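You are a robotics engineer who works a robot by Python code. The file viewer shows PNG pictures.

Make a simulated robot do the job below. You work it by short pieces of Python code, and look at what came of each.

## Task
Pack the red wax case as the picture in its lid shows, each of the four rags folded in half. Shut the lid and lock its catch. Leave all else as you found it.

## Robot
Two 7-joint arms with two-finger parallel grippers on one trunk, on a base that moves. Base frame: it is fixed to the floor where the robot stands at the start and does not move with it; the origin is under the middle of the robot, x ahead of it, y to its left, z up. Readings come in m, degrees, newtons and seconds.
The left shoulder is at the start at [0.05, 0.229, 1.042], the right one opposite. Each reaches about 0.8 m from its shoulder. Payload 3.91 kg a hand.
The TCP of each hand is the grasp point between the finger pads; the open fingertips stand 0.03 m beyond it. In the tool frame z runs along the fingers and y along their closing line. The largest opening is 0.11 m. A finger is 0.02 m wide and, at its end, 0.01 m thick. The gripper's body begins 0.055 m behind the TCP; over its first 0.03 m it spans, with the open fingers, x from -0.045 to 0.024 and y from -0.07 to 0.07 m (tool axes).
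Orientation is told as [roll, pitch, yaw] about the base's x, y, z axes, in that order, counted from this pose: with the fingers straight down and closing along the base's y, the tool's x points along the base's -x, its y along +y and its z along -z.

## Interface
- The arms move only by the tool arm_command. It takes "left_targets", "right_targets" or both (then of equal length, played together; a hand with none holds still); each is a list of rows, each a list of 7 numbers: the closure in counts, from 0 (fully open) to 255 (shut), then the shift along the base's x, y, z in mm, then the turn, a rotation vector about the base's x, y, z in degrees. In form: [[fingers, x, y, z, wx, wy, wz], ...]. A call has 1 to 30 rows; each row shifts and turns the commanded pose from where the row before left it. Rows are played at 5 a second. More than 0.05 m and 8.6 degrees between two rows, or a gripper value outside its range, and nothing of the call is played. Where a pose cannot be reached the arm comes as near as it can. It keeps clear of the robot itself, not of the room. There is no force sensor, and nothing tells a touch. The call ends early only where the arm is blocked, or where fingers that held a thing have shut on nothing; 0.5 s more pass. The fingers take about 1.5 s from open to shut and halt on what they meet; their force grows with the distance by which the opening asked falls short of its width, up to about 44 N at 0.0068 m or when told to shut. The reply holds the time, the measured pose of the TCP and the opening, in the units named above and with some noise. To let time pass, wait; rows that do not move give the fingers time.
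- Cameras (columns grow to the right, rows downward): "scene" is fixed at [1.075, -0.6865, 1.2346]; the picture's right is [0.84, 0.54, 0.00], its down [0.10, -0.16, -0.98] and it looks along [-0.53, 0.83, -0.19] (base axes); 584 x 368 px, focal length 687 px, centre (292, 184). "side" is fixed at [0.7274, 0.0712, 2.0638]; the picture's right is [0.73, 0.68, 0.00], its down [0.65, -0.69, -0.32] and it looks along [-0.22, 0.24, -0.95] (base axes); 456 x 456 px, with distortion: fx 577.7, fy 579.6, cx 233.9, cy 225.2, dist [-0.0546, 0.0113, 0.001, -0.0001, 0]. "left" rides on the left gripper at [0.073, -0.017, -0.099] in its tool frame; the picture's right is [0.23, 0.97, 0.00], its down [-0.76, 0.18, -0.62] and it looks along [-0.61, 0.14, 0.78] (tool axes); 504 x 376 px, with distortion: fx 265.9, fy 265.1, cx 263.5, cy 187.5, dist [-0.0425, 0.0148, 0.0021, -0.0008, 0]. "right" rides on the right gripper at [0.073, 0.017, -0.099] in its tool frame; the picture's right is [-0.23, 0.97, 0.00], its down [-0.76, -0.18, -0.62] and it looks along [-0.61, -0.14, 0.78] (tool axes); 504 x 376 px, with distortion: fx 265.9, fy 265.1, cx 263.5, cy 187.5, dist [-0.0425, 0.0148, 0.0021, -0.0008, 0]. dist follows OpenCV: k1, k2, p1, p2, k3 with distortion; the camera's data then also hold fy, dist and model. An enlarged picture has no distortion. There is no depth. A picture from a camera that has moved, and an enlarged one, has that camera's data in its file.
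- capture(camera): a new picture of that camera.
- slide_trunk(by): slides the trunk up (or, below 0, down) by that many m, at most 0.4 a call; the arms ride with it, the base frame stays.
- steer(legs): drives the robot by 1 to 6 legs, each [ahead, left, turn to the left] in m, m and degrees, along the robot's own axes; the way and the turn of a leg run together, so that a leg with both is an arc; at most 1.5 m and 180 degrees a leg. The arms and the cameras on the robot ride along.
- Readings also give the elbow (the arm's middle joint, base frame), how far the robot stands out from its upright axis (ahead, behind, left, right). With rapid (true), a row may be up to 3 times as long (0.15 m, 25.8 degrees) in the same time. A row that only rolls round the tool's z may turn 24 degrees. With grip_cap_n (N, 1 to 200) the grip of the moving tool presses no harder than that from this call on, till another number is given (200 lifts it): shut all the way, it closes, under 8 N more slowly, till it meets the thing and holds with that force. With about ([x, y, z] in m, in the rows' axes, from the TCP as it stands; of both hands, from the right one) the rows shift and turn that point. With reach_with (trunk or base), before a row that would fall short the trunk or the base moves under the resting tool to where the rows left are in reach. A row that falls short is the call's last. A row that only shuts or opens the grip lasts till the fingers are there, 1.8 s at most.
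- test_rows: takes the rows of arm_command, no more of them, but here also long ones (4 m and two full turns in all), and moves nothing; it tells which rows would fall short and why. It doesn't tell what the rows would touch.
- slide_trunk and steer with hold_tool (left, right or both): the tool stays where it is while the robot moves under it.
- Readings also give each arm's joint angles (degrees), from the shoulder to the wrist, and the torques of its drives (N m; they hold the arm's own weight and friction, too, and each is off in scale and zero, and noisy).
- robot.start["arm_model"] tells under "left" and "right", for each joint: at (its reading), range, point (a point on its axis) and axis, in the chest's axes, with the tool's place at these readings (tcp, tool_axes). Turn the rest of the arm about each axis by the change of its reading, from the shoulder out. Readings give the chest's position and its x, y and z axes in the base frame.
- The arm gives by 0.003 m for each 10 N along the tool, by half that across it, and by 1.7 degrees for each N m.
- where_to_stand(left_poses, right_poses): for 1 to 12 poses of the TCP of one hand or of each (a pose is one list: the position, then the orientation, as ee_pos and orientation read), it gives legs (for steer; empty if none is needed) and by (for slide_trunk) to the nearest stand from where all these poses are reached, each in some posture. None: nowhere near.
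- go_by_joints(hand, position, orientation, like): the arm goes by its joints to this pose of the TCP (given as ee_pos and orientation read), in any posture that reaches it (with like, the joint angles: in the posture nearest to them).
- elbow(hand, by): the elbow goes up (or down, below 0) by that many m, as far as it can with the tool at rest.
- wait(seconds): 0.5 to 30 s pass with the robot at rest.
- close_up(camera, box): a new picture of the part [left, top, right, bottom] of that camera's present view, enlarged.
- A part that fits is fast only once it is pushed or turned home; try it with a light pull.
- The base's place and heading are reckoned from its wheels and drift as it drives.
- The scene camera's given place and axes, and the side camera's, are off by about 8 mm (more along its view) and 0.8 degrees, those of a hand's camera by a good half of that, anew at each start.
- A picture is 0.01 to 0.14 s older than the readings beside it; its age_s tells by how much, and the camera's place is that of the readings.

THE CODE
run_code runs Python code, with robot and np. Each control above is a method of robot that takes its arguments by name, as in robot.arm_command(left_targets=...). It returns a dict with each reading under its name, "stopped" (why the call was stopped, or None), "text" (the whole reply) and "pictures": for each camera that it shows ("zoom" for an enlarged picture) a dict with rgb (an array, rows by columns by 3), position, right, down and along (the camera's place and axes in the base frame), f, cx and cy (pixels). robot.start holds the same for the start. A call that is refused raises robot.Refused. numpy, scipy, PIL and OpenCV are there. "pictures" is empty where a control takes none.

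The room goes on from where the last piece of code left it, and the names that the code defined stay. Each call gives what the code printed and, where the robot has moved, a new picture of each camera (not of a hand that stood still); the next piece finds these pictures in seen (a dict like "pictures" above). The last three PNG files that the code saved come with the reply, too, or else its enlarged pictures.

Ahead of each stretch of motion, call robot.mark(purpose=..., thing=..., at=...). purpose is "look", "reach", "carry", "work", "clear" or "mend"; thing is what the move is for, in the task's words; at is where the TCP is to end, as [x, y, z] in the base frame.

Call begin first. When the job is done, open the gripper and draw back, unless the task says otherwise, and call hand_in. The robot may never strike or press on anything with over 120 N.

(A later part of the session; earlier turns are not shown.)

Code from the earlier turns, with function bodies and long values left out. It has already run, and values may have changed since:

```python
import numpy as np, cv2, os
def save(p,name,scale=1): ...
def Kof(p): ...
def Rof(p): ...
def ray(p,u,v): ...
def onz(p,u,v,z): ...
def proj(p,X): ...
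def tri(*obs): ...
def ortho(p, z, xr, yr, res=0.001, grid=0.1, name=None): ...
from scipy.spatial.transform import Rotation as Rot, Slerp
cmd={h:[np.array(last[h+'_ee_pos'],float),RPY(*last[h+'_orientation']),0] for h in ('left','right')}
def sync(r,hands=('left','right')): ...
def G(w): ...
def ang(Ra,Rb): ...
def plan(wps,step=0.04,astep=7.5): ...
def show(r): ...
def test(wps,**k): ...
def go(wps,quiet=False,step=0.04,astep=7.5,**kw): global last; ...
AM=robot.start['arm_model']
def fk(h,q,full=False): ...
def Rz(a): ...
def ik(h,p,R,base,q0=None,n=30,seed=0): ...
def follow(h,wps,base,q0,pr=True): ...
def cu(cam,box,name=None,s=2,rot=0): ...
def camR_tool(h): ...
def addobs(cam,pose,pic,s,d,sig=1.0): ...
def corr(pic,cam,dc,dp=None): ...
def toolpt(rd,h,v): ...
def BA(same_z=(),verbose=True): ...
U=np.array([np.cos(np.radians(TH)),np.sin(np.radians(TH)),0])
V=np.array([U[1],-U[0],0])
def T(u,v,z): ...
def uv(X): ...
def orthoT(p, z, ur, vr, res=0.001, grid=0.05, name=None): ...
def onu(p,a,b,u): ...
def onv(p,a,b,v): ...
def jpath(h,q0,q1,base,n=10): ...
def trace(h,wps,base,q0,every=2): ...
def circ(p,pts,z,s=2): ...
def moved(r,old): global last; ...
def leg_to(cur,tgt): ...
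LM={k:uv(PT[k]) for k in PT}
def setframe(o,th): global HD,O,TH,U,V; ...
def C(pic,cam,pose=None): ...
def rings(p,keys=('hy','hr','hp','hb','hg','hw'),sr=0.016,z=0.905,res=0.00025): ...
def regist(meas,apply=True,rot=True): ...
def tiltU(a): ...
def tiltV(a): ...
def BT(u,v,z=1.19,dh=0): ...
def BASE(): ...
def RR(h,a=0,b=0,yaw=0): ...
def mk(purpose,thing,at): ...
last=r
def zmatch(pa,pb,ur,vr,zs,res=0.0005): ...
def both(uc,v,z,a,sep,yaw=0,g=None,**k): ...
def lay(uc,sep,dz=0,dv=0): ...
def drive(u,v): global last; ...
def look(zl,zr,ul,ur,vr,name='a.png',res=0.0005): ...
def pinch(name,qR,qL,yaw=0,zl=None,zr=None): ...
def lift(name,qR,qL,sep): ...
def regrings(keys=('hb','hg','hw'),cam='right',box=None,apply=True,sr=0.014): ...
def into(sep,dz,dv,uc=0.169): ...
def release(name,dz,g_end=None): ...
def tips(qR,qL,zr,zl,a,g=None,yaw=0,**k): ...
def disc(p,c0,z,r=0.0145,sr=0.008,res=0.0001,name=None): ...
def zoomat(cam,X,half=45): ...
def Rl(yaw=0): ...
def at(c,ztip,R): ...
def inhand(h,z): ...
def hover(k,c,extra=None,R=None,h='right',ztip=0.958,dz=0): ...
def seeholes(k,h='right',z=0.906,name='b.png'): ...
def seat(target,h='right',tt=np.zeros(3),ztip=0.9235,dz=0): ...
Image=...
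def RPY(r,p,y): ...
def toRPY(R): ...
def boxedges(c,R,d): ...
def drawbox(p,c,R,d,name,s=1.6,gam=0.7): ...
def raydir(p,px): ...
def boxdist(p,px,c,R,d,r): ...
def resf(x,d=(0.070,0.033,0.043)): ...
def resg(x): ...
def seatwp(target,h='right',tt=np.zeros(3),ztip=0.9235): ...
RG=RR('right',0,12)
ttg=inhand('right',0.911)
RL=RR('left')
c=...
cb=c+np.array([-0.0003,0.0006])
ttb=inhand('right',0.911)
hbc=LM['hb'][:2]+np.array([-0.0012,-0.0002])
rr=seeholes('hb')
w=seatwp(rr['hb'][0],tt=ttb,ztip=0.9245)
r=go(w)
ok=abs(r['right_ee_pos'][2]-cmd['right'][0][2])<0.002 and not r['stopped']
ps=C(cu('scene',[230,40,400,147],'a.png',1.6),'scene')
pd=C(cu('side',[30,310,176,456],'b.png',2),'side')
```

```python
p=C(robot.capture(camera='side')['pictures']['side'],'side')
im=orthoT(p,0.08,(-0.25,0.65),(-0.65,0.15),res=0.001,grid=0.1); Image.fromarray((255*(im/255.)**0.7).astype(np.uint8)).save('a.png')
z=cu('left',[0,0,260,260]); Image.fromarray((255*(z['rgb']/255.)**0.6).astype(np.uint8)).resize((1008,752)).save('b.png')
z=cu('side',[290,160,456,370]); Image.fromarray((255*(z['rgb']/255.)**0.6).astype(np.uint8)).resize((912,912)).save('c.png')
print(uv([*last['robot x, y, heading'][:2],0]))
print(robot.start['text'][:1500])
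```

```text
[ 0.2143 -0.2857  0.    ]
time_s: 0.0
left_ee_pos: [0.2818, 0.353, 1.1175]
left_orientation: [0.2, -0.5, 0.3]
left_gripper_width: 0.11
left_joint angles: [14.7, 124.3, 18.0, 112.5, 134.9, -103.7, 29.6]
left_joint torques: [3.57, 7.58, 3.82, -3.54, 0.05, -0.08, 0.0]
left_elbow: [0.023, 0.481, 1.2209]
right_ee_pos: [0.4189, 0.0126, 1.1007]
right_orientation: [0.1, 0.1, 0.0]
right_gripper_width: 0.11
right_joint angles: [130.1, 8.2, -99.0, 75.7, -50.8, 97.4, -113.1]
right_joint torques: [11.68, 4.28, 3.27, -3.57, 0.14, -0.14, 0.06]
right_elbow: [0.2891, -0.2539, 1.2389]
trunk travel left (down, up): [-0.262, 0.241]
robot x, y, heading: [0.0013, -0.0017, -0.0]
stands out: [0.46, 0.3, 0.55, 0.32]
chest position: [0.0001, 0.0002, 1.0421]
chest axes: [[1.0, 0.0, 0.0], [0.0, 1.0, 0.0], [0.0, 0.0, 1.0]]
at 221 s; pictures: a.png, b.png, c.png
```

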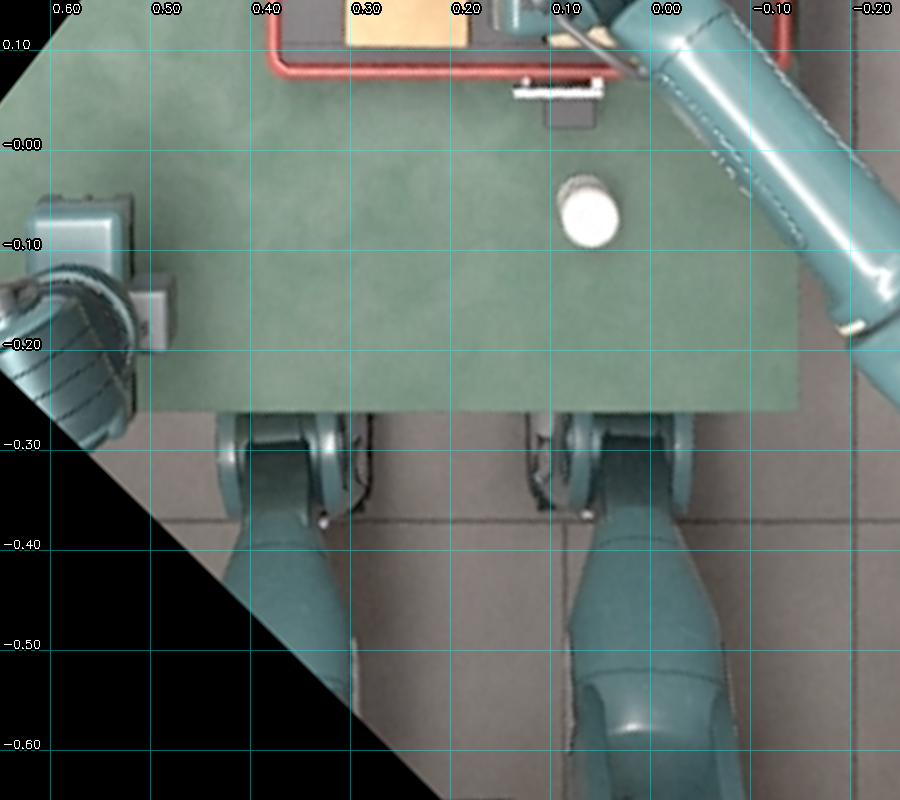

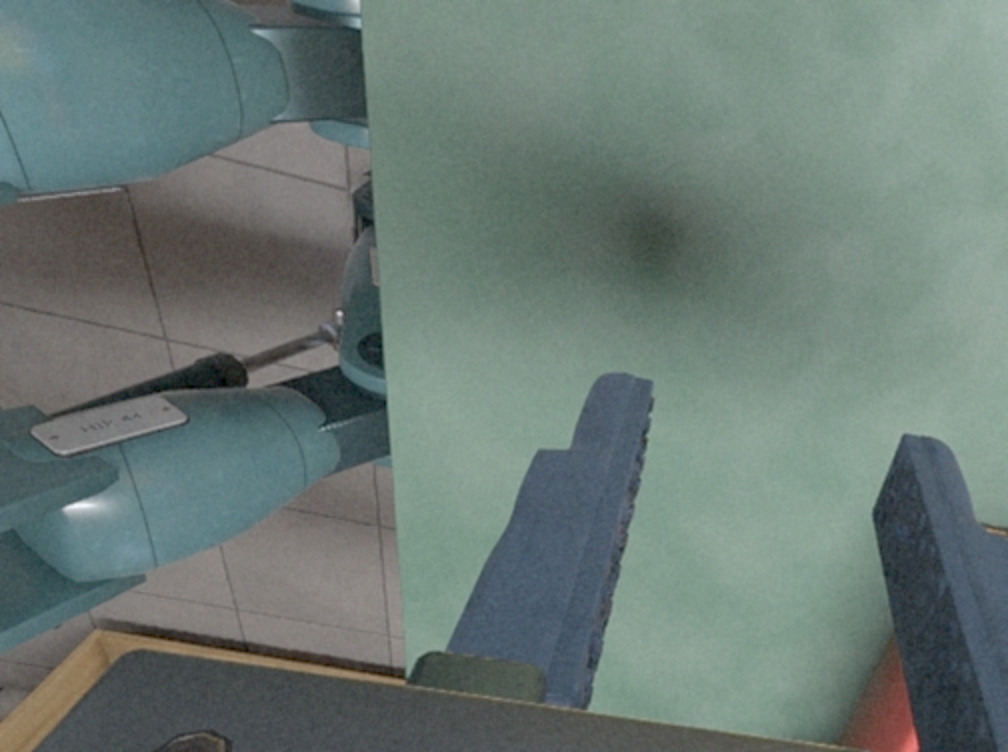

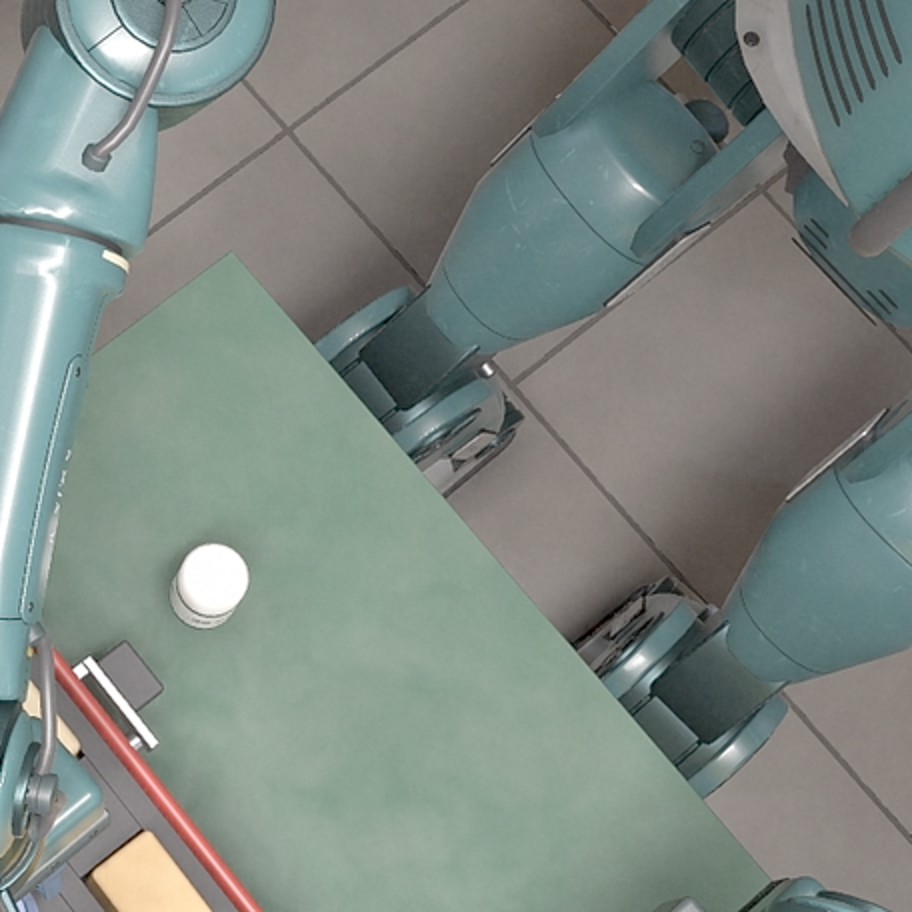

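```python
print(AM['left']['range'],AM['right']['range'])
ZZ=np.array([0,0,1.])
def Rp(phi,psi=0,roll=0):
    ph,ps_=np.radians([phi,psi]); hdir=np.cos(ps_)*V+np.sin(ps_)*U
    z=np.cos(ph)*hdir-np.sin(ph)*ZZ; x_=np.sin(ph)*hdir+np.cos(ph)*ZZ
    return np.array([x_,np.cross(z,x_),z]).T@Rz(roll)
HV,HZ=0.5115,0.921
def lidpt(u,r,d,th,hv=None,hz=None):
    t=np.radians(th); hv=HV if hv is None else hv; hz=HZ if hz is None else hz
    return T(u,hv-r*np.cos(t)+d*np.sin(t),hz+r*np.sin(t)+d*np.cos(t))
b0=BASE()
for turn in (-14,-18,-22):
    b=(b0[0],b0[1],b0[2]+turn,b0[3]); print('TURN',turn)
    for roll in (0,180):
        for ph0 in (15,28):
            R=Rp(ph0,0,roll); p=lidpt(0.24,0.312,0.02,100)-0.023*R[:,2]
            print(' roll',roll,'pitch',ph0,[(o[0],o[1].tolist(),uv(o[2]).round(2).tolist()) for o in ik('left',p,R,b,n=12)[:3]])
```

```text
[[-66.0, 170.0], [-23.0, 147.0], [-147.0, 147.0], [2.0, 144.0], [-164.0, 164.0], [-115.0, 115.0], [-172.0, 172.0]] [[-66.0, 170.0], [-23.0, 147.0], [-147.0, 147.0], [2.0, 144.0], [-164.0, 164.0], [-115.0, 115.0], [-172.0, 172.0]]
TURN -14
 roll 0 pitch 15 [(30.0, [103.0, 11.0, -107.0, 32.0, -132.0, 38.0, 64.0], [0.39, 0.12, 1.26]), (30.0, [96.0, 11.0, -83.0, 32.0, 32.0, -42.0, -123.0], [0.39, 0.13, 1.23]), (27.2, [85.0, 4.0, -32.0, 32.0, -4.0, -46.0, -143.0], [0.36, 0.12, 1.18])]
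 roll 0 pitch 28 []
 roll 180 pitch 15 [(30.0, [91.0, 10.0, -64.0, 32.0, 19.0, -44.0, 50.0], [0.39, 0.13, 1.21]), (30.0, [103.0, 11.0, -109.0, 32.0, -130.0, 38.0, -115.0], [0.39, 0.12, 1.26]), (4.4, [92.0, -19.0, 65.0, 32.0, -74.0, -30.0, 6.0], [0.27, 0.09, 1.21])]
 roll 180 pitch 28 []
TURN -18
 roll 0 pitch 15 [(41.5, [94.0, 21.0, -77.0, 43.0, 25.0, -48.0, -123.0], [0.41, 0.14, 1.22]), (26.7, [104.0, 21.0, -107.0, 44.0, -137.0, 42.0, 70.0], [0.41, 0.14, 1.26]), (26.1, [79.0, 10.0, -27.0, 43.0, -5.0, -51.0, -146.0], [0.37, 0.14, 1.16])]
 roll 0 pitch 28 [(20.5, [104.0, 11.0, -98.0, 22.0, -115.0, 48.0, 40.0], [0.36, 0.13, 1.27]), (20.5, [94.0, 7.0, -37.0, 22.0, 13.0, -55.0, -151.0], [0.35, 0.13, 1.23]), (20.5, [101.0, 11.0, -82.0, 22.0, 51.0, -50.0, -142.0], [0.36, 0.13, 1.25])]
 roll 180 pitch 15 [(41.5, [92.0, 20.0, -72.0, 43.0, 23.0, -49.0, 55.0], [0.41, 0.14, 1.21]), (35.3, [81.0, 12.0, -34.0, 43.0, -1.0, -51.0, 38.0], [0.38, 0.14, 1.16]), (28.2, [105.0, 20.0, -109.0, 43.0, -136.0, 42.0, -109.0], [0.41, 0.13, 1.27])]
 roll 180 pitch 28 [(20.5, [104.0, 11.0, -101.0, 22.0, -113.0, 47.0, -140.0], [0.36, 0.13, 1.27]), (20.4, [98.0, 11.0, -66.0, 22.0, 37.0, -52.0, 35.0], [0.36, 0.13, 1.25]), (13.9, [97.0, -9.0, 61.0, 22.0, -72.0, -46.0, 9.0], [0.29, 0.11, 1.24])]
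TURN -22
 roll 0 pitch 15 [(50.0, [92.0, 29.0, -75.0, 52.0, 23.0, -52.0, -122.0], [0.43, 0.16, 1.21]), (38.9, [83.0, 25.0, -51.0, 52.0, 11.0, -55.0, -133.0], [0.41, 0.16, 1.17]), (22.9, [106.0, 29.0, -106.0, 52.0, -141.0, 46.0, 72.0], [0.43, 0.15, 1.26])]
 roll 0 pitch 28 [(35.4, [106.0, 23.0, -99.0, 37.0, -121.0, 51.0, 48.0], [0.4, 0.15, 1.27]), (35.3, [101.0, 23.0, -85.0, 37.0, 49.0, -55.0, -135.0], [0.4, 0.15, 1.25]), (21.3, [88.0, 16.0, -34.0, 37.0, 11.0, -62.0, -151.0], [0.36, 0.15, 1.2])]
 roll 180 pitch 15 [(50.0, [95.0, 30.0, -81.0, 52.0, 26.0, -51.0, 61.0], [0.43, 0.16, 1.22]), (41.5, [77.0, 18.0, -31.0, 52.0, -1.0, -56.0, 36.0], [0.38, 0.15, 1.14]), (24.3, [107.0, 29.0, -109.0, 52.0, -140.0, 45.0, -107.0], [0.43, 0.15, 1.27])]
 roll 180 pitch 28 [(35.4, [107.0, 23.0, -103.0, 37.0, -118.0, 50.0, -131.0], [0.4, 0.15, 1.27]), (35.3, [96.0, 22.0, -68.0, 37.0, 36.0, -58.0, 40.0], [0.39, 0.15, 1.23]), (35.3, [89.0, 18.0, -43.0, 37.0, 18.0, -62.0, 32.0], [0.37, 0.15, 1.21])]
at 221 s; pictures: none, as the robot has not moved
```

```python
b=(b0[0],b0[1],b0[2]-18,b0[3])
q=np.array([92.0, 20.0, -72.0, 43.0, 23.0, -49.0, 55.0])
for th in range(100,-1,-10):
    ph=15+(100-th)/100*60; R=Rp(ph,0,180); p=lidpt(0.24,0.312,0.02,th)-0.023*R[:,2]
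    o=ik('left',p,R,b,q0=q)[0]; q=o[1]; print(th,ph,uv(p).round(3),q,o[0],o[3],uv(o[2]).round(2))
print('right now',last['right_joint angles'])
for roll in (0,-90,90):
  for psi in (15,30):
    R=Rp(35,psi,roll); print(roll,psi,'x',np.round([R[:,0]@U,R[:,0]@V,R[2,0]],2),[(o[0],o[1].tolist(),uv(o[2]).round(2).tolist()) for o in ik('right',T(0.142,0.19,0.876)-0.03*R[:,2],R,b,n=14)[:4]])
print('white',ik('left',at(LM['tw'],0.899,RL),RL,b,q0=last['left_joint angles']),ik('left',at(LM['hw'],0.93,RL),RL,b,q0=last['left_joint angles']))
```

```text
100 15.0 [0.24  0.563 1.231] [ 92.  20. -72.  43.  23. -49.  55.] 41.5 0.0 [0.41 0.14 1.21]
90 21.0 [0.24  0.51  1.241] [ 93.  28. -71.  62.  28. -64.  55.] 50.6 0.0 [0.45 0.14 1.21]
80 27.0 [0.24  0.457 1.242] [ 93.  32. -70.  76.  34. -77.  57.] 38.0 0.0 [0.48 0.14 1.22]
70 33.0 [0.24  0.404 1.234] [ 93.  35. -69.  87.  39. -87.  60.] 27.5 0.0 [0.49 0.13 1.22]
60 39.0 [0.24  0.355 1.216] [ 92.  38. -67.  96.  45. -96.  64.] 19.1 0.0 [0.5  0.13 1.21]
50 45.0 [0.24  0.31  1.189] [  90.   39.  -66.  104.   50. -102.   69.] 12.7 0.0 [0.51 0.13 1.2 ]
40 51.0 [0.24  0.271 1.155] [  87.   40.  -65.  111.   55. -106.   75.] 8.8 0.0 [0.52 0.13 1.19]
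30 57.0 [0.24  0.239 1.114] [  82.   41.  -66.  115.   58. -107.   80.] 7.6 0.0 [0.52 0.12 1.17]
20 63.0 [0.24  0.215 1.067] [  77.   42.  -67.  118.   60. -106.   84.] 8.8 0.0 [0.53 0.12 1.15]
10 69.0 [0.24  0.199 1.016] [  72.   43.  -69.  118.   60. -103.   85.] 12.2 0.0 [0.53 0.11 1.13]
0 75.0 [0.24  0.194 0.963] [ 66.  43. -71. 115.  60. -98.  84.] 17.1 0.0 [0.54 0.11 1.1 ]
right now [90.1, 5.3, -104.4, 45.8, -70.2, 72.4, -52.9]
0 15 x [0.15 0.55 0.82] [(36.8, [60.0, 20.0, -96.0, 107.0, 6.0, -60.0, -105.0], [-0.18, -0.09, 1.04]), (36.8, [39.0, 18.0, -73.0, 107.0, 2.0, -61.0, -129.0], [-0.15, -0.15, 0.96]), (2.1, [-0.0, -15.0, -29.0, 107.0, -6.0, -60.0, 170.0], [0.06, -0.26, 0.9])]
0 30 x [0.29 0.5  0.82] [(38.0, [66.0, 26.0, -99.0, 106.0, 14.0, -41.0, -115.0], [-0.21, -0.1, 1.07]), (14.7, [6.0, -8.0, -27.0, 106.0, 16.0, -64.0, 157.0], [0.01, -0.24, 0.89]), (4.7, [29.0, 18.0, -56.0, 106.0, -159.0, 52.0, 16.0], [-0.14, -0.19, 0.94])]
-90 15 x [ 0.97 -0.26  0.  ] [(29.8, [18.0, 7.0, -50.0, 107.0, -2.0, -62.0, 114.0], [-0.07, -0.21, 0.9]), (16.7, [92.0, 7.0, -130.0, 107.0, 8.0, -55.0, -154.0], [-0.13, -0.02, 1.19])]
-90 30 x [ 0.87 -0.5   0.  ] [(37.5, [24.0, 15.0, -51.0, 106.0, 21.0, -54.0, 100.0], [-0.12, -0.2, 0.92]), (11.1, [96.0, 10.0, -136.0, 106.0, -5.0, -38.0, -150.0], [-0.15, -0.03, 1.22]), (4.7, [30.0, 19.0, -58.0, 106.0, -159.0, 52.0, -71.0], [-0.15, -0.18, 0.94])]
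90 15 x [-0.97  0.26  0.  ] [(36.8, [38.0, 18.0, -72.0, 107.0, 2.0, -61.0, -40.0], [-0.15, -0.15, 0.96]), (36.8, [64.0, 20.0, -100.0, 107.0, 6.0, -60.0, -11.0], [-0.18, -0.08, 1.06])]
90 30 x [-0.87  0.5   0.  ] [(38.0, [39.0, 23.0, -69.0, 106.0, 20.0, -48.0, -60.0], [-0.18, -0.16, 0.97]), (4.7, [26.0, 16.0, -53.0, 106.0, -159.0, 53.0, 103.0], [-0.13, -0.19, 0.93])]
white [(21.9, array([ 72.,  23., -83., 101.,  74., -93.,   4.]), array([0.96 , 0.313, 1.108]), np.float64(0.0))] [(23.8, array([ 78.,  40., -79.,  77.,  80., -91., -36.]), array([1.047, 0.307, 1.147]), np.float64(0.0))]
at 221 s; pictures: none, as the robot has not moved
```

```python
def mid(Ra,Rb_,f): return Rot.from_rotvec(Rot.from_matrix(Rb_@Ra.T).as_rotvec()*f).as_matrix()@Ra
RC=Rp(35,30,0); RCpre=Rz(18)@RC
print(ang(RG,RCpre))
Rw=mid(RG,RCpre,0.55); p=cmd['right'][0]
w=[dict(right=([p[0],p[1],0.99],RG,None),step=0.035),
   dict(right=(at((0.16,0.265),0.975,mid(RG,Rw,0.25)),mid(RG,Rw,0.25),None)),
   dict(right=(at((0.07,0.14),0.985,Rw),Rw,None))]
test(w)
mk('clear','blue tin',w[-1]['right'][0])
r=go(w)
assert not r['stopped']
mk('reach','white tin and lid (turn of the base)',at((0.262,0.167),0.975,RL))
r=robot.steer(legs=[[0,0,-18]]); last=r; sync(r); show(r); print(uv([*r['robot x, y, heading'][:2],0]),uv(r['left_ee_pos']),uv(r['right_ee_pos']))
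```

```text
59.40274863465998
{'right': 9} every row is in reach
t 223.7 stopped: None
left [0.9308, 0.3183, 1.006] [0.0, 0.1, 170.8] w 0.046 err mm [ 1.1 -0.5  1. ] q [79.5, 48.1, -76.8, 113.0, 85.5, -97.7, -26.1] elbow [1.2089, 0.4242, 1.1579]
right [0.5909, 0.3736, 1.0095] [4.9, 35.7, 150.3] w 0.046 err mm [ 2.3 -0.   0.2] q [101.4, 64.1, -109.5, 125.1, -90.3, 43.6, -8.3] elbow [0.286, 0.6439, 1.2179]
base [0.8143, 0.7593, -99.3] chest [0.8117, 0.7611, 1.194] out [0.47, 0.3, 0.51, 0.56]
t 225.2 stopped: None
left [0.7897, 0.3028, 1.0063] [0.0, 0.2, 153.0] w 0.046 err mm [0. 0. 0.] q [79.5, 48.1, -76.8, 113.0, 85.5, -97.8, -26.1] elbow [1.0869, 0.318, 1.158]
right [0.4831, 0.4591, 1.0098] [4.8, 35.6, 132.6] w 0.046 err mm [0. 0. 0.] q [101.4, 63.9, -109.4, 124.9, -90.0, 43.8, -8.5] elbow [0.276, 0.8091, 1.218]
base [0.8153, 0.7591, -117.2] chest [0.8118, 0.7612, 1.194] out [0.47, 0.3, 0.51, 0.56]
[ 0.2153 -0.2857  0.    ] [0.2645 0.1686 1.0063] [-0.0635  0.0645  1.0098]
at 225 s; pictures: scene, right, left, side
```

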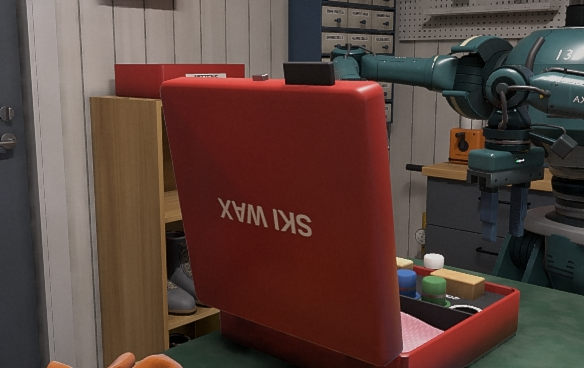

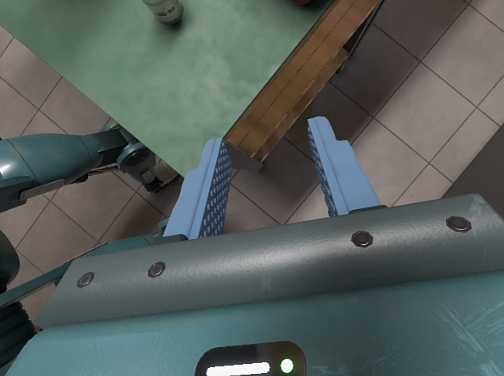

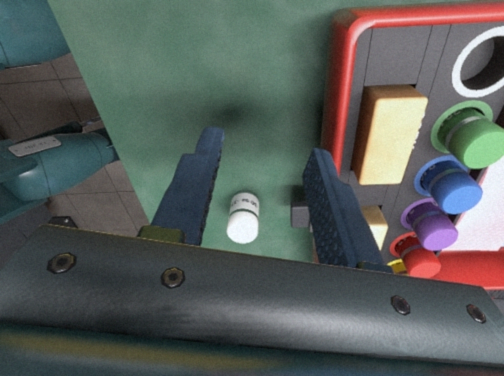

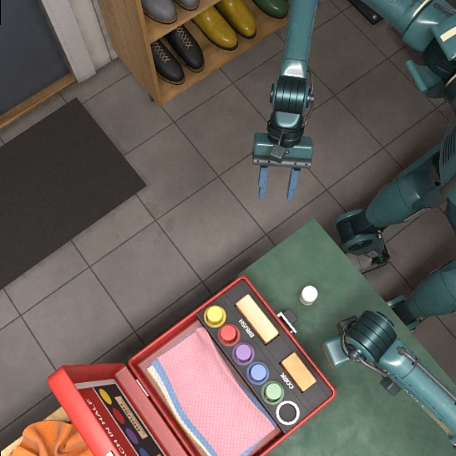

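```python
c,rad,_=disc(zoomat('left',T(*LM['tw'][:2],0.914),45),LM['tw'],0.914,sr=0.015); print(c,rad)
RW=Rl(-68)
mk('reach','white tin',at(c,0.944,RW))
r=go([dict(left=(at(c+[0.02,0.005],0.956,mid(cmd['left'][1],RW,0.85)),mid(cmd['left'][1],RW,0.85),None)),dict(left=(at(c,0.944,RW),RW,None))])
c,rad,_=disc(zoomat('left',T(c[0],c[1],0.914),55),c,0.914,name='a.png'); print(c,rad,uv(last['left_ee_pos']))
```

```text
[0.1336 0.1332] 0.015
t 226.9 stopped: None
left [0.6655, 0.3598, 0.9739] [0.1, 0.0, -167.4] w 0.046 err mm [-0.9  0.7 -0.1] q [76.4, 24.1, -79.4, 102.2, 78.8, -97.4, 25.9] elbow [0.9598, 0.31, 1.1289]
right [0.483, 0.4592, 1.01] [4.8, 35.6, 132.6] w 0.046 err mm [-0.1  0.1  0.2] q [101.4, 63.9, -109.4, 124.8, -90.0, 43.8, -8.5] elbow [0.276, 0.8091, 1.218]
base [0.8153, 0.7591, -117.2] chest [0.8118, 0.7613, 1.194] out [0.48, 0.3, 0.4, 0.56]
[0.1374 0.1282] 0.0148 [0.1327 0.1327 0.9739]
at 227 s; pictures: scene, left, side, a.png
```

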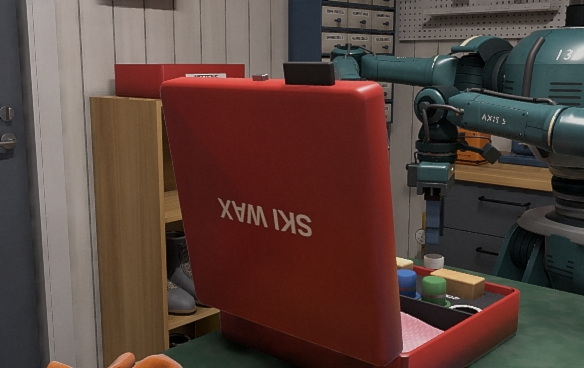

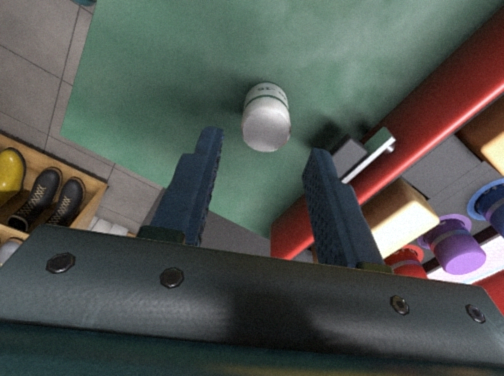

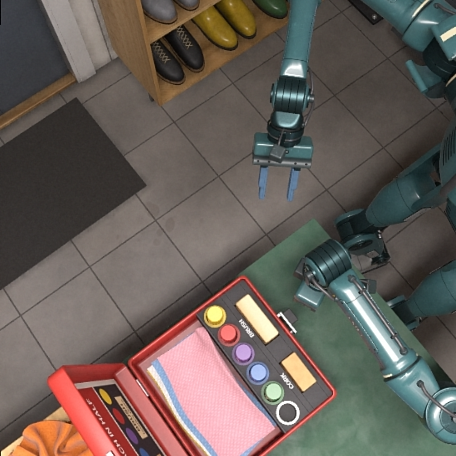

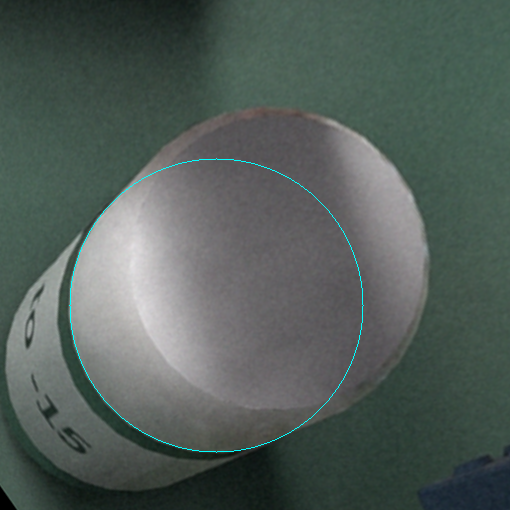

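```python
cw=np.array([0.133,0.1328])
mk('reach','white tin',at(cw,0.899,RW))
go([dict(left=(at(cw,0.899,RW),RW,None),step=0.016)],quiet=True)
r=go([dict(left=(None,None,255))],grip_cap_n=15)
assert 0.028<r['left_gripper_width']<0.034
c0=uv(last['left_ee_pos']); zz=zoomat('left',T(c0[0],c0[1],0.915),55); c,rad,_=disc(zz,c0,0.915,sr=0.003,name='a.png')
ttw=RPY(*last['left_orientation']).T@(T(c[0],c[1],0.915)-np.array(last['left_ee_pos'])); print(ttw,rad)
hwc=LM['hw'][:2]+np.array([0.001,0.003])
mk('carry','white tin to its hole',at(hwc,0.963,RW))
r=go([dict(left=(at(cw,0.945,RW),RW,None),step=0.03),dict(left=(at(cw+[0.025,0.03],0.982,RW),RW,None)),dict(left=(at((0.272,0.298),0.984,RW),RW,None)),dict(left=(at(hwc,0.975,RW),RW,None),step=0.025),dict(left=(at(hwc,0.963,RW),RW,None),step=0.015)])
rr=seeholes('hw','left',0.909)
```

```text
t 229.4 stopped: None
left [0.6657, 0.36, 0.9286] [0.1, 0.0, -167.6] w 0.0307 err mm [-0.1  0.4 -0.4] q [73.1, 24.3, -83.5, 100.8, 74.7, -92.4, 24.9] elbow [0.963, 0.3141, 1.1121]
right [0.4827, 0.4593, 1.0098] [4.8, 35.6, 132.6] w 0.046 err mm [-0.4  0.2  0. ] q [101.4, 63.9, -109.4, 124.8, -90.0, 43.8, -8.5] elbow [0.2763, 0.8089, 1.2182]
base [0.8153, 0.7591, -117.2] chest [0.8115, 0.7613, 1.1942] out [0.48, 0.3, 0.4, 0.56]
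[-0.0011 -0.0015  0.0136] 0.0147
STOPPED time_s: 231.1
left_ee_pos: [0.7157, 0.275, 1.0129]
left_orientation: [-0.2, 0.2, -167.6]
left_gripper_width: 0.0195
left_joint angles: [80.2, 33.7, -75.3, 96.1, 83.1, -100.1, 10.3]
left_joint torques: [13.15, 0.76, 5.97, 1.11, 0.15, -0.08, 0.05]
left_elbow: [1.01, 0.305, 1.1541]
right_ee_pos: [0.4823, 0.4596, 1.0096]
right_orientation: [4.8, 35.6, 132.6]
right_gripper_width: 0.046
right_joint angles: [101.4, 63.9, -109.4, 124.8, -90.0, 43.8, -8.5]
right_joint torques: [9.24, -1.7, 3.99, -0.27, 0.08, -0.74, 0.04]
right_elbow: [0.2762, 0.8099, 1.218]
left joints allow a turn about the tool's z of: [180.0, -160.0]
trunk travel left (down, up): [-0.414, 0.089]
robot x, y, heading: [0.8152, 0.7591, -117.3]
stands out: [0.53, 0.3, 0.46, 0.56]
chest position: [0.8114, 0.7614, 1.1942]
chest axes: [[-0.4563, -0.8898, 0.0], [0.8898, -0.4563, 0.0002], [-0.0002, 0.0001, 1.0]]
stopped in row 6 (left hand): the held thing left the tool; the commanded pose is now the measured one
{'hb': (array([-1.8,  3.5]), 0.34), 'hg': (array([-1.2,  4.5]), 0.39), 'hw': (array([-1. ,  6.3]), 0.9)}
tcp [0.196  0.2081 1.0129] [-0.2, 0.2, -167.6]
at 231 s; pictures: scene, left, side, a.png, b.png
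```

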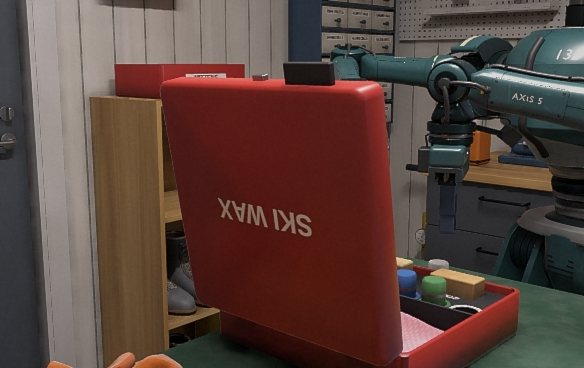

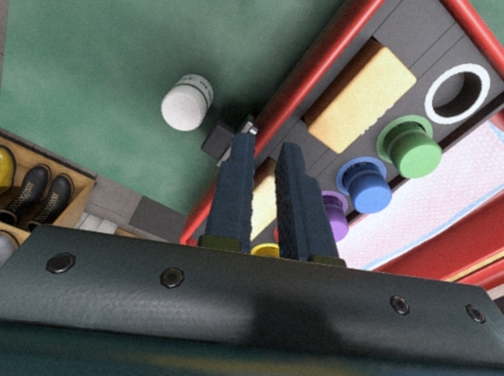

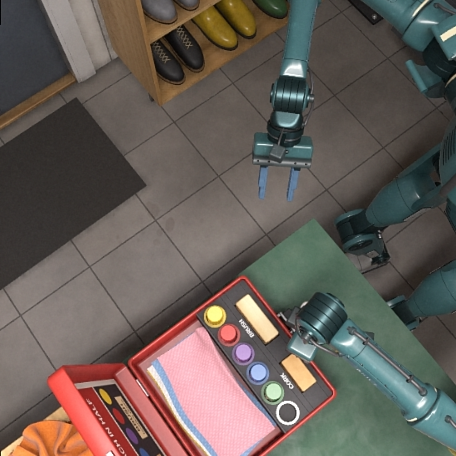

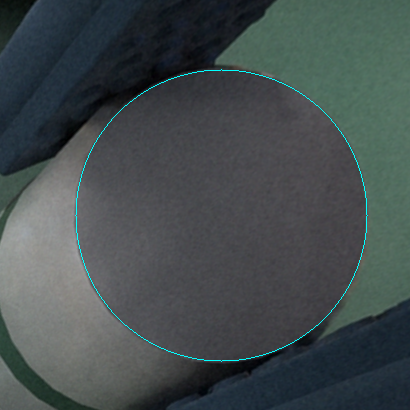

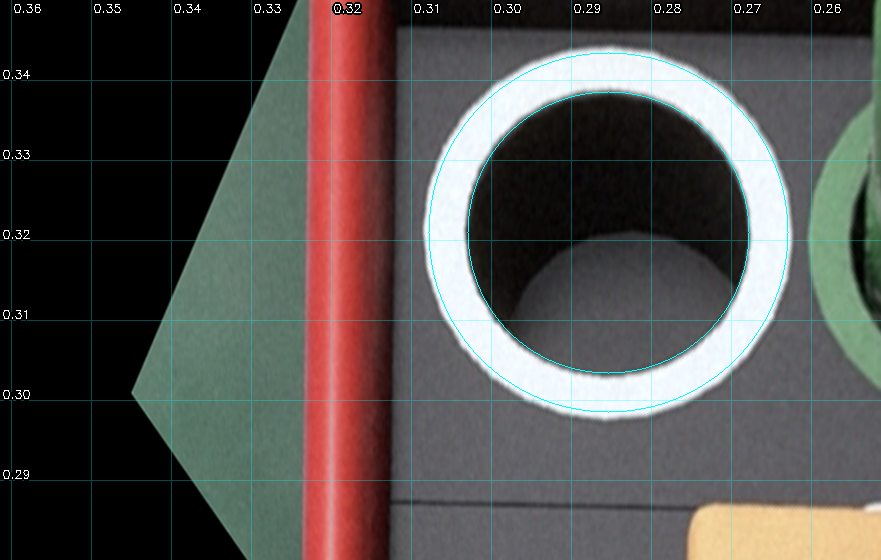

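```python
zz=zoomat('left',T(0.145,0.135,0.90),50); save(zz['rgb'],'a.png',1.6)
orthoT(zz,0.915,(0.11,0.185),(0.10,0.175),res=0.000125,grid=0.01,name='b.png')
ps_=C(cu('side',[270,260,350,340]),'side'); orthoT(ps_,0.909,(0.10,0.20),(0.09,0.22),res=0.0002,grid=0.01,name='c.png')
```

```text
at 232 s; pictures: a.png, b.png, c.png
```

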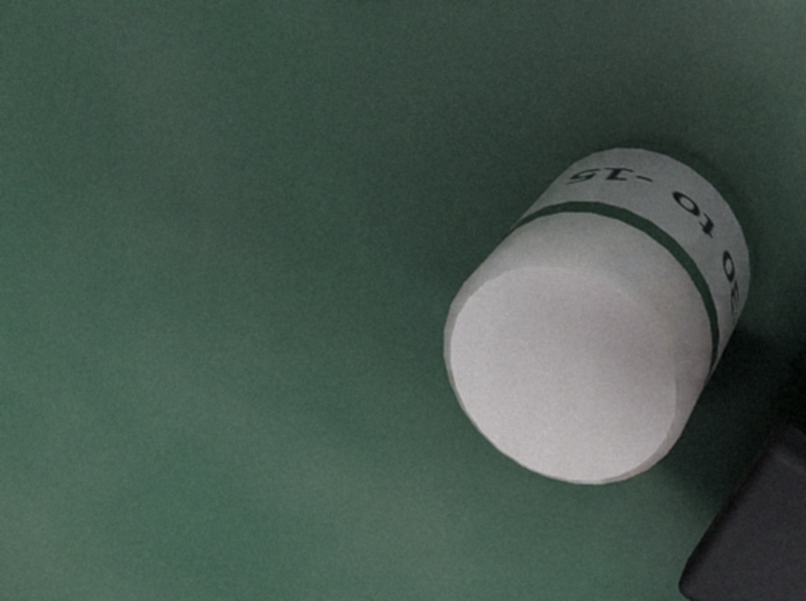

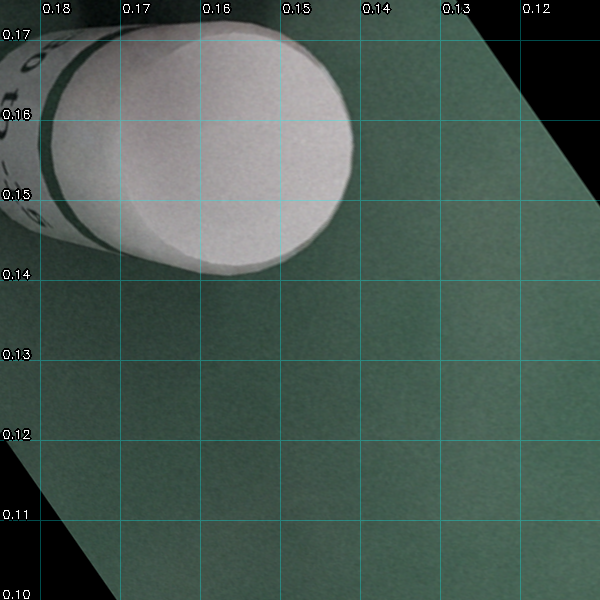

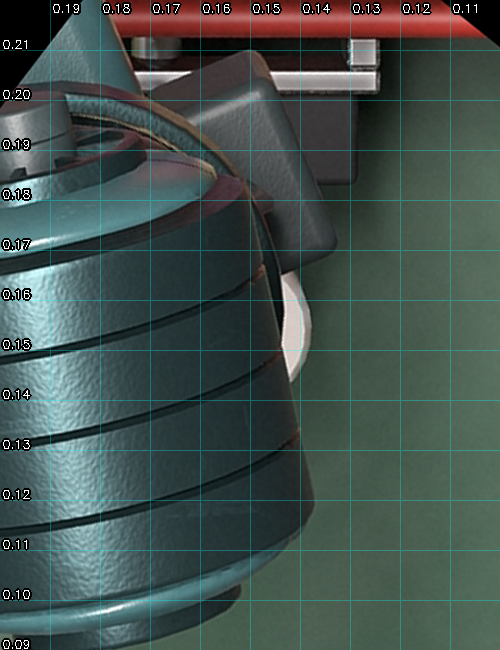

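```python
RW=Rl(-50); c=np.array([0.1555,0.156])
mk('mend','white tin',at(c,0.94,RW))
r=go([dict(left=(at(c+[0.008,0.008],0.96,RW),RW,G(0.046)),step=0.025),dict(left=(at(c,0.94,RW),RW,None),step=0.025)])
c,rad,_=disc(zoomat('left',T(c[0],c[1],0.915),55),c,0.915,sr=0.003,name='a.png'); print(c,rad,uv(last['left_ee_pos']))
```

```text
t 233.1 stopped: None
left [0.6845, 0.3336, 0.9697] [-0.2, -0.3, -149.3] w 0.0462 err mm [ 0.3  0.6 -0.3] q [74.8, 28.3, -77.6, 101.7, 77.9, -97.2, 39.0] elbow [0.9831, 0.3101, 1.1251]
right [0.4825, 0.4594, 1.0096] [4.8, 35.6, 132.6] w 0.046 err mm [-0.6  0.3 -0.2] q [101.4, 63.9, -109.4, 124.8, -90.0, 43.8, -8.5] elbow [0.2759, 0.8091, 1.218]
base [0.8153, 0.7591, -117.2] chest [0.8116, 0.7613, 1.1942] out [0.49, 0.3, 0.42, 0.56]
[0.1547 0.1574] 0.0151 [0.1557 0.1554 0.9697]
at 233 s; pictures: scene, left, side, a.png
```

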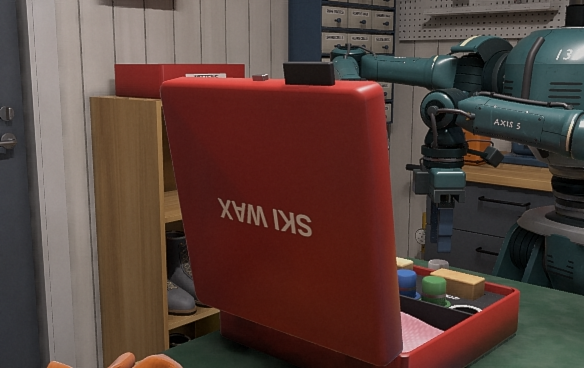

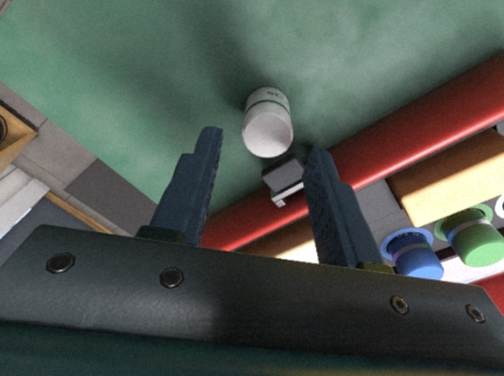

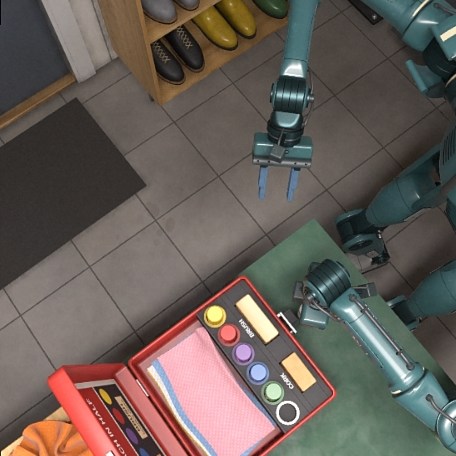

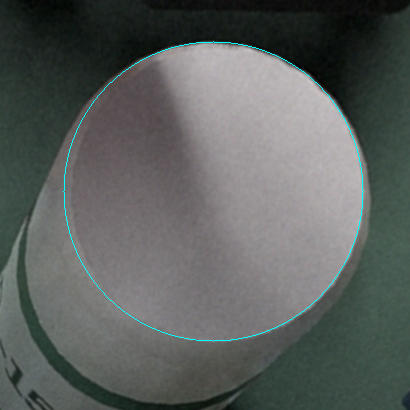

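```python
cw=np.array([0.155,0.158])
mk('mend','white tin',at(cw,0.8935,RW))
go([dict(left=(at(cw,0.8935,RW),RW,None),step=0.014)],quiet=True)
r=go([dict(left=(None,None,255))],grip_cap_n=25)
assert 0.027<r['left_gripper_width']<0.034
c0=uv(last['left_ee_pos']); zz=zoomat('left',T(c0[0],c0[1],0.915),55); c,rad,_=disc(zz,c0,0.915,sr=0.003,name='a.png')
ttw=RPY(*last['left_orientation']).T@(T(c[0],c[1],0.915)-np.array(last['left_ee_pos'])); print(ttw,rad)
cu('scene',[385,200,490,305],'b.png',1.5)
hwc=LM['hw'][:2]+np.array([0.0,0.006])
mk('carry','white tin to its hole',at(hwc,0.958,RW))
r=go([dict(left=(at(cw,0.95,RW),RW,None),step=0.02),dict(left=(at(cw+[0.012,0.012],0.976,RW),RW,None),step=0.025),dict(left=(at((0.274,0.305),0.978,RW),RW,None),step=0.032),dict(left=(at(hwc,0.97,RW),RW,None),step=0.025),dict(left=(at(hwc,0.957,RW),RW,None),step=0.015)])
rr=seeholes('hw','left',0.909,name='c.png')
```

```text
t 235.5 stopped: None
left [0.6834, 0.3313, 0.9237] [-0.2, -0.3, -149.5] w 0.0305 err mm [-0.   0.1  0.2] q [70.5, 28.0, -80.2, 99.5, 73.1, -92.8, 37.1] elbow [0.985, 0.3152, 1.103]
right [0.4825, 0.4594, 1.0096] [4.8, 35.6, 132.6] w 0.046 err mm [-0.6  0.3 -0.2] q [101.4, 63.9, -109.4, 124.8, -90.0, 43.8, -8.5] elbow [0.276, 0.8093, 1.2179]
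base [0.8153, 0.7591, -117.2] chest [0.8116, 0.7613, 1.1942] out [0.49, 0.3, 0.42, 0.56]
[-0.0001 -0.0014  0.0087] 0.0148
t 238.5 stopped: None
left [0.7862, 0.1489, 0.9861] [0.1, 0.0, -149.6] w 0.0305 err mm [-0.3 -0.3 -0.9] q [78.9, 39.2, -74.8, 75.4, 79.5, -95.6, 2.1] elbow [1.0398, 0.308, 1.1509]
right [0.4825, 0.4593, 1.0096] [4.8, 35.6, 132.6] w 0.046 err mm [-0.6  0.2 -0.2] q [101.4, 63.9, -109.4, 124.8, -90.1, 43.8, -8.5] elbow [0.276, 0.81, 1.2181]
base [0.8153, 0.7591, -117.2] chest [0.8115, 0.7612, 1.1943] out [0.6, 0.3, 0.48, 0.56]
{'hb': (array([-1. , -0.7]), 0.35), 'hg': (array([-1.5,  0. ]), 0.25), 'hw': (array([-0.7,  1.8]), 0.62)}
tcp [0.2862 0.321  0.9861] [0.1, 0.0, -149.6]
at 238 s; pictures: scene, left, side, a.png, b.png, c.png
```

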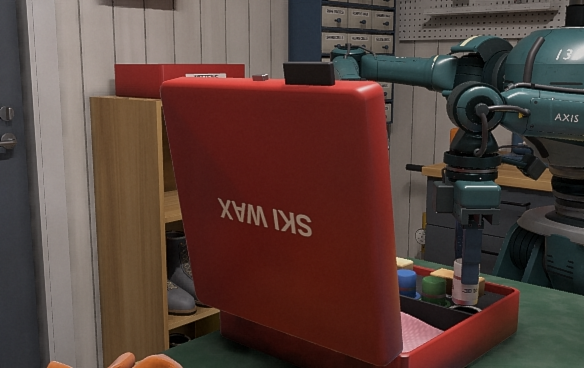

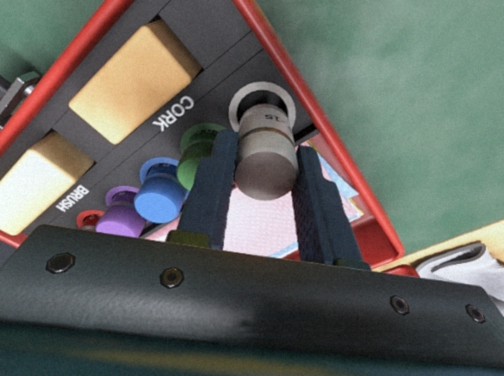

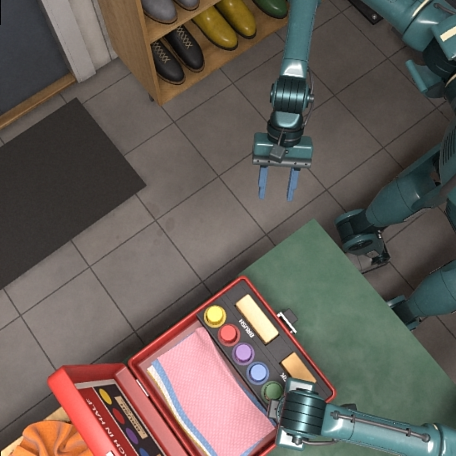

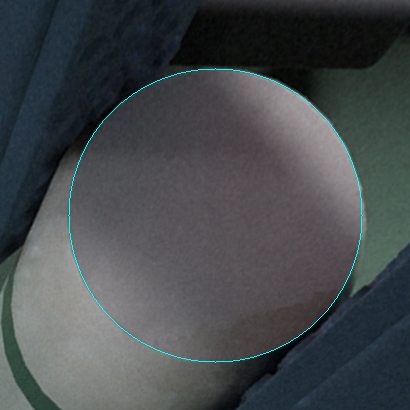

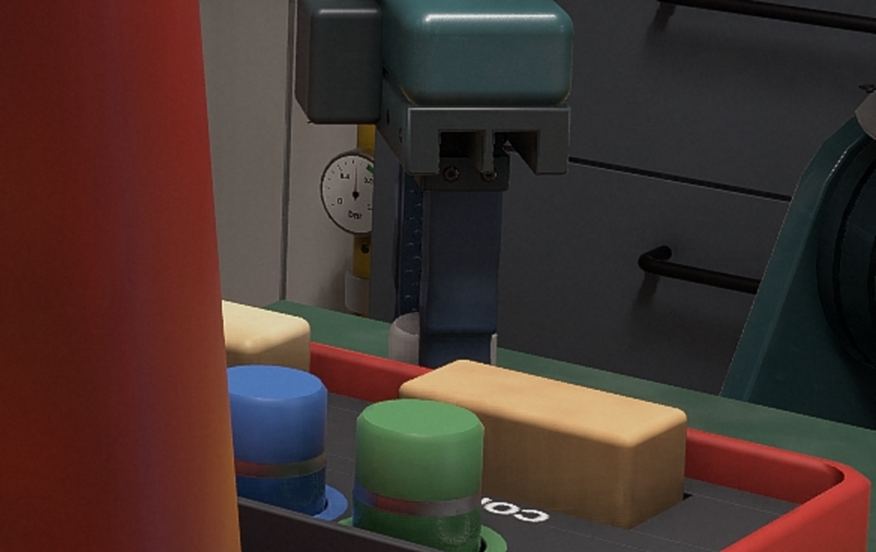

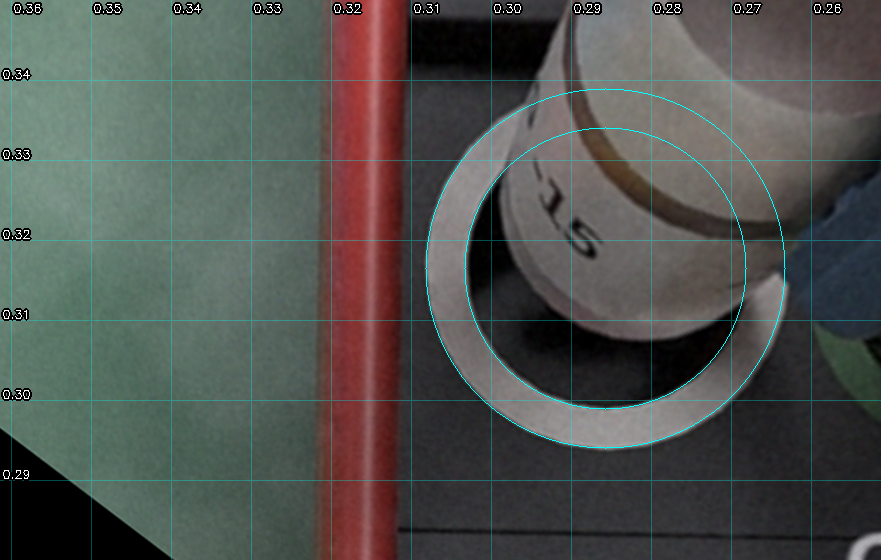

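```python
w=seatwp(rr['hw'][0]+np.array([-0.0003,0.0005]),'left',tt=ttw,ztip=0.9272)
mk('carry','white tin into its hole',w[1]['left'][0])
r=go(w); print(r['left_joint torques'])
ok=abs(r['left_ee_pos'][2]-cmd['left'][0][2])<0.002 and not r['stopped']
cu('scene',[400,235,520,325],'b.png',1.5)
if ok:
    mk('clear','white tin',cmd['left'][0])
    r=go([dict(left=(None,None,G(0.041)))])
    cu('scene',[400,235,520,325],'c.png',1.5)
```

```text
shift mm [ 0.1 -3.1]
t 239.9 stopped: None
left [0.7871, 0.152, 0.9574] [0.1, 0.0, -149.6] w 0.0305 err mm [-0.  -0.2  0.2] q [75.8, 39.4, -75.3, 75.8, 78.0, -92.6, 2.3] elbow [1.042, 0.3111, 1.1379]
right [0.4825, 0.4594, 1.0096] [4.8, 35.6, 132.6] w 0.046 err mm [-0.6  0.3 -0.2] q [101.4, 63.9, -109.4, 124.8, -90.1, 43.8, -8.5] elbow [0.2759, 0.809, 1.2181]
base [0.8153, 0.7591, -117.2] chest [0.8115, 0.7613, 1.1943] out [0.6, 0.3, 0.48, 0.56]
[14.38, 1.5, 5.74, 1.38, 0.01, 0.03, -0.01]
t 240.4 stopped: None
left [0.7871, 0.152, 0.9573] [0.1, 0.0, -149.6] w 0.0415 err mm [-0.  -0.2  0.1] q [75.8, 39.4, -75.3, 75.8, 77.9, -92.6, 2.3] elbow [1.042, 0.3111, 1.1379]
right [0.4825, 0.4594, 1.0096] [4.8, 35.6, 132.6] w 0.046 err mm [-0.6  0.3 -0.2] q [101.4, 63.9, -109.4, 124.8, -90.1, 43.8, -8.5] elbow [0.2759, 0.809, 1.2181]
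base [0.8153, 0.7591, -117.2] chest [0.8116, 0.7613, 1.1943] out [0.6, 0.3, 0.48, 0.56]
at 240 s; pictures: scene, left, side, b.png, c.png
```

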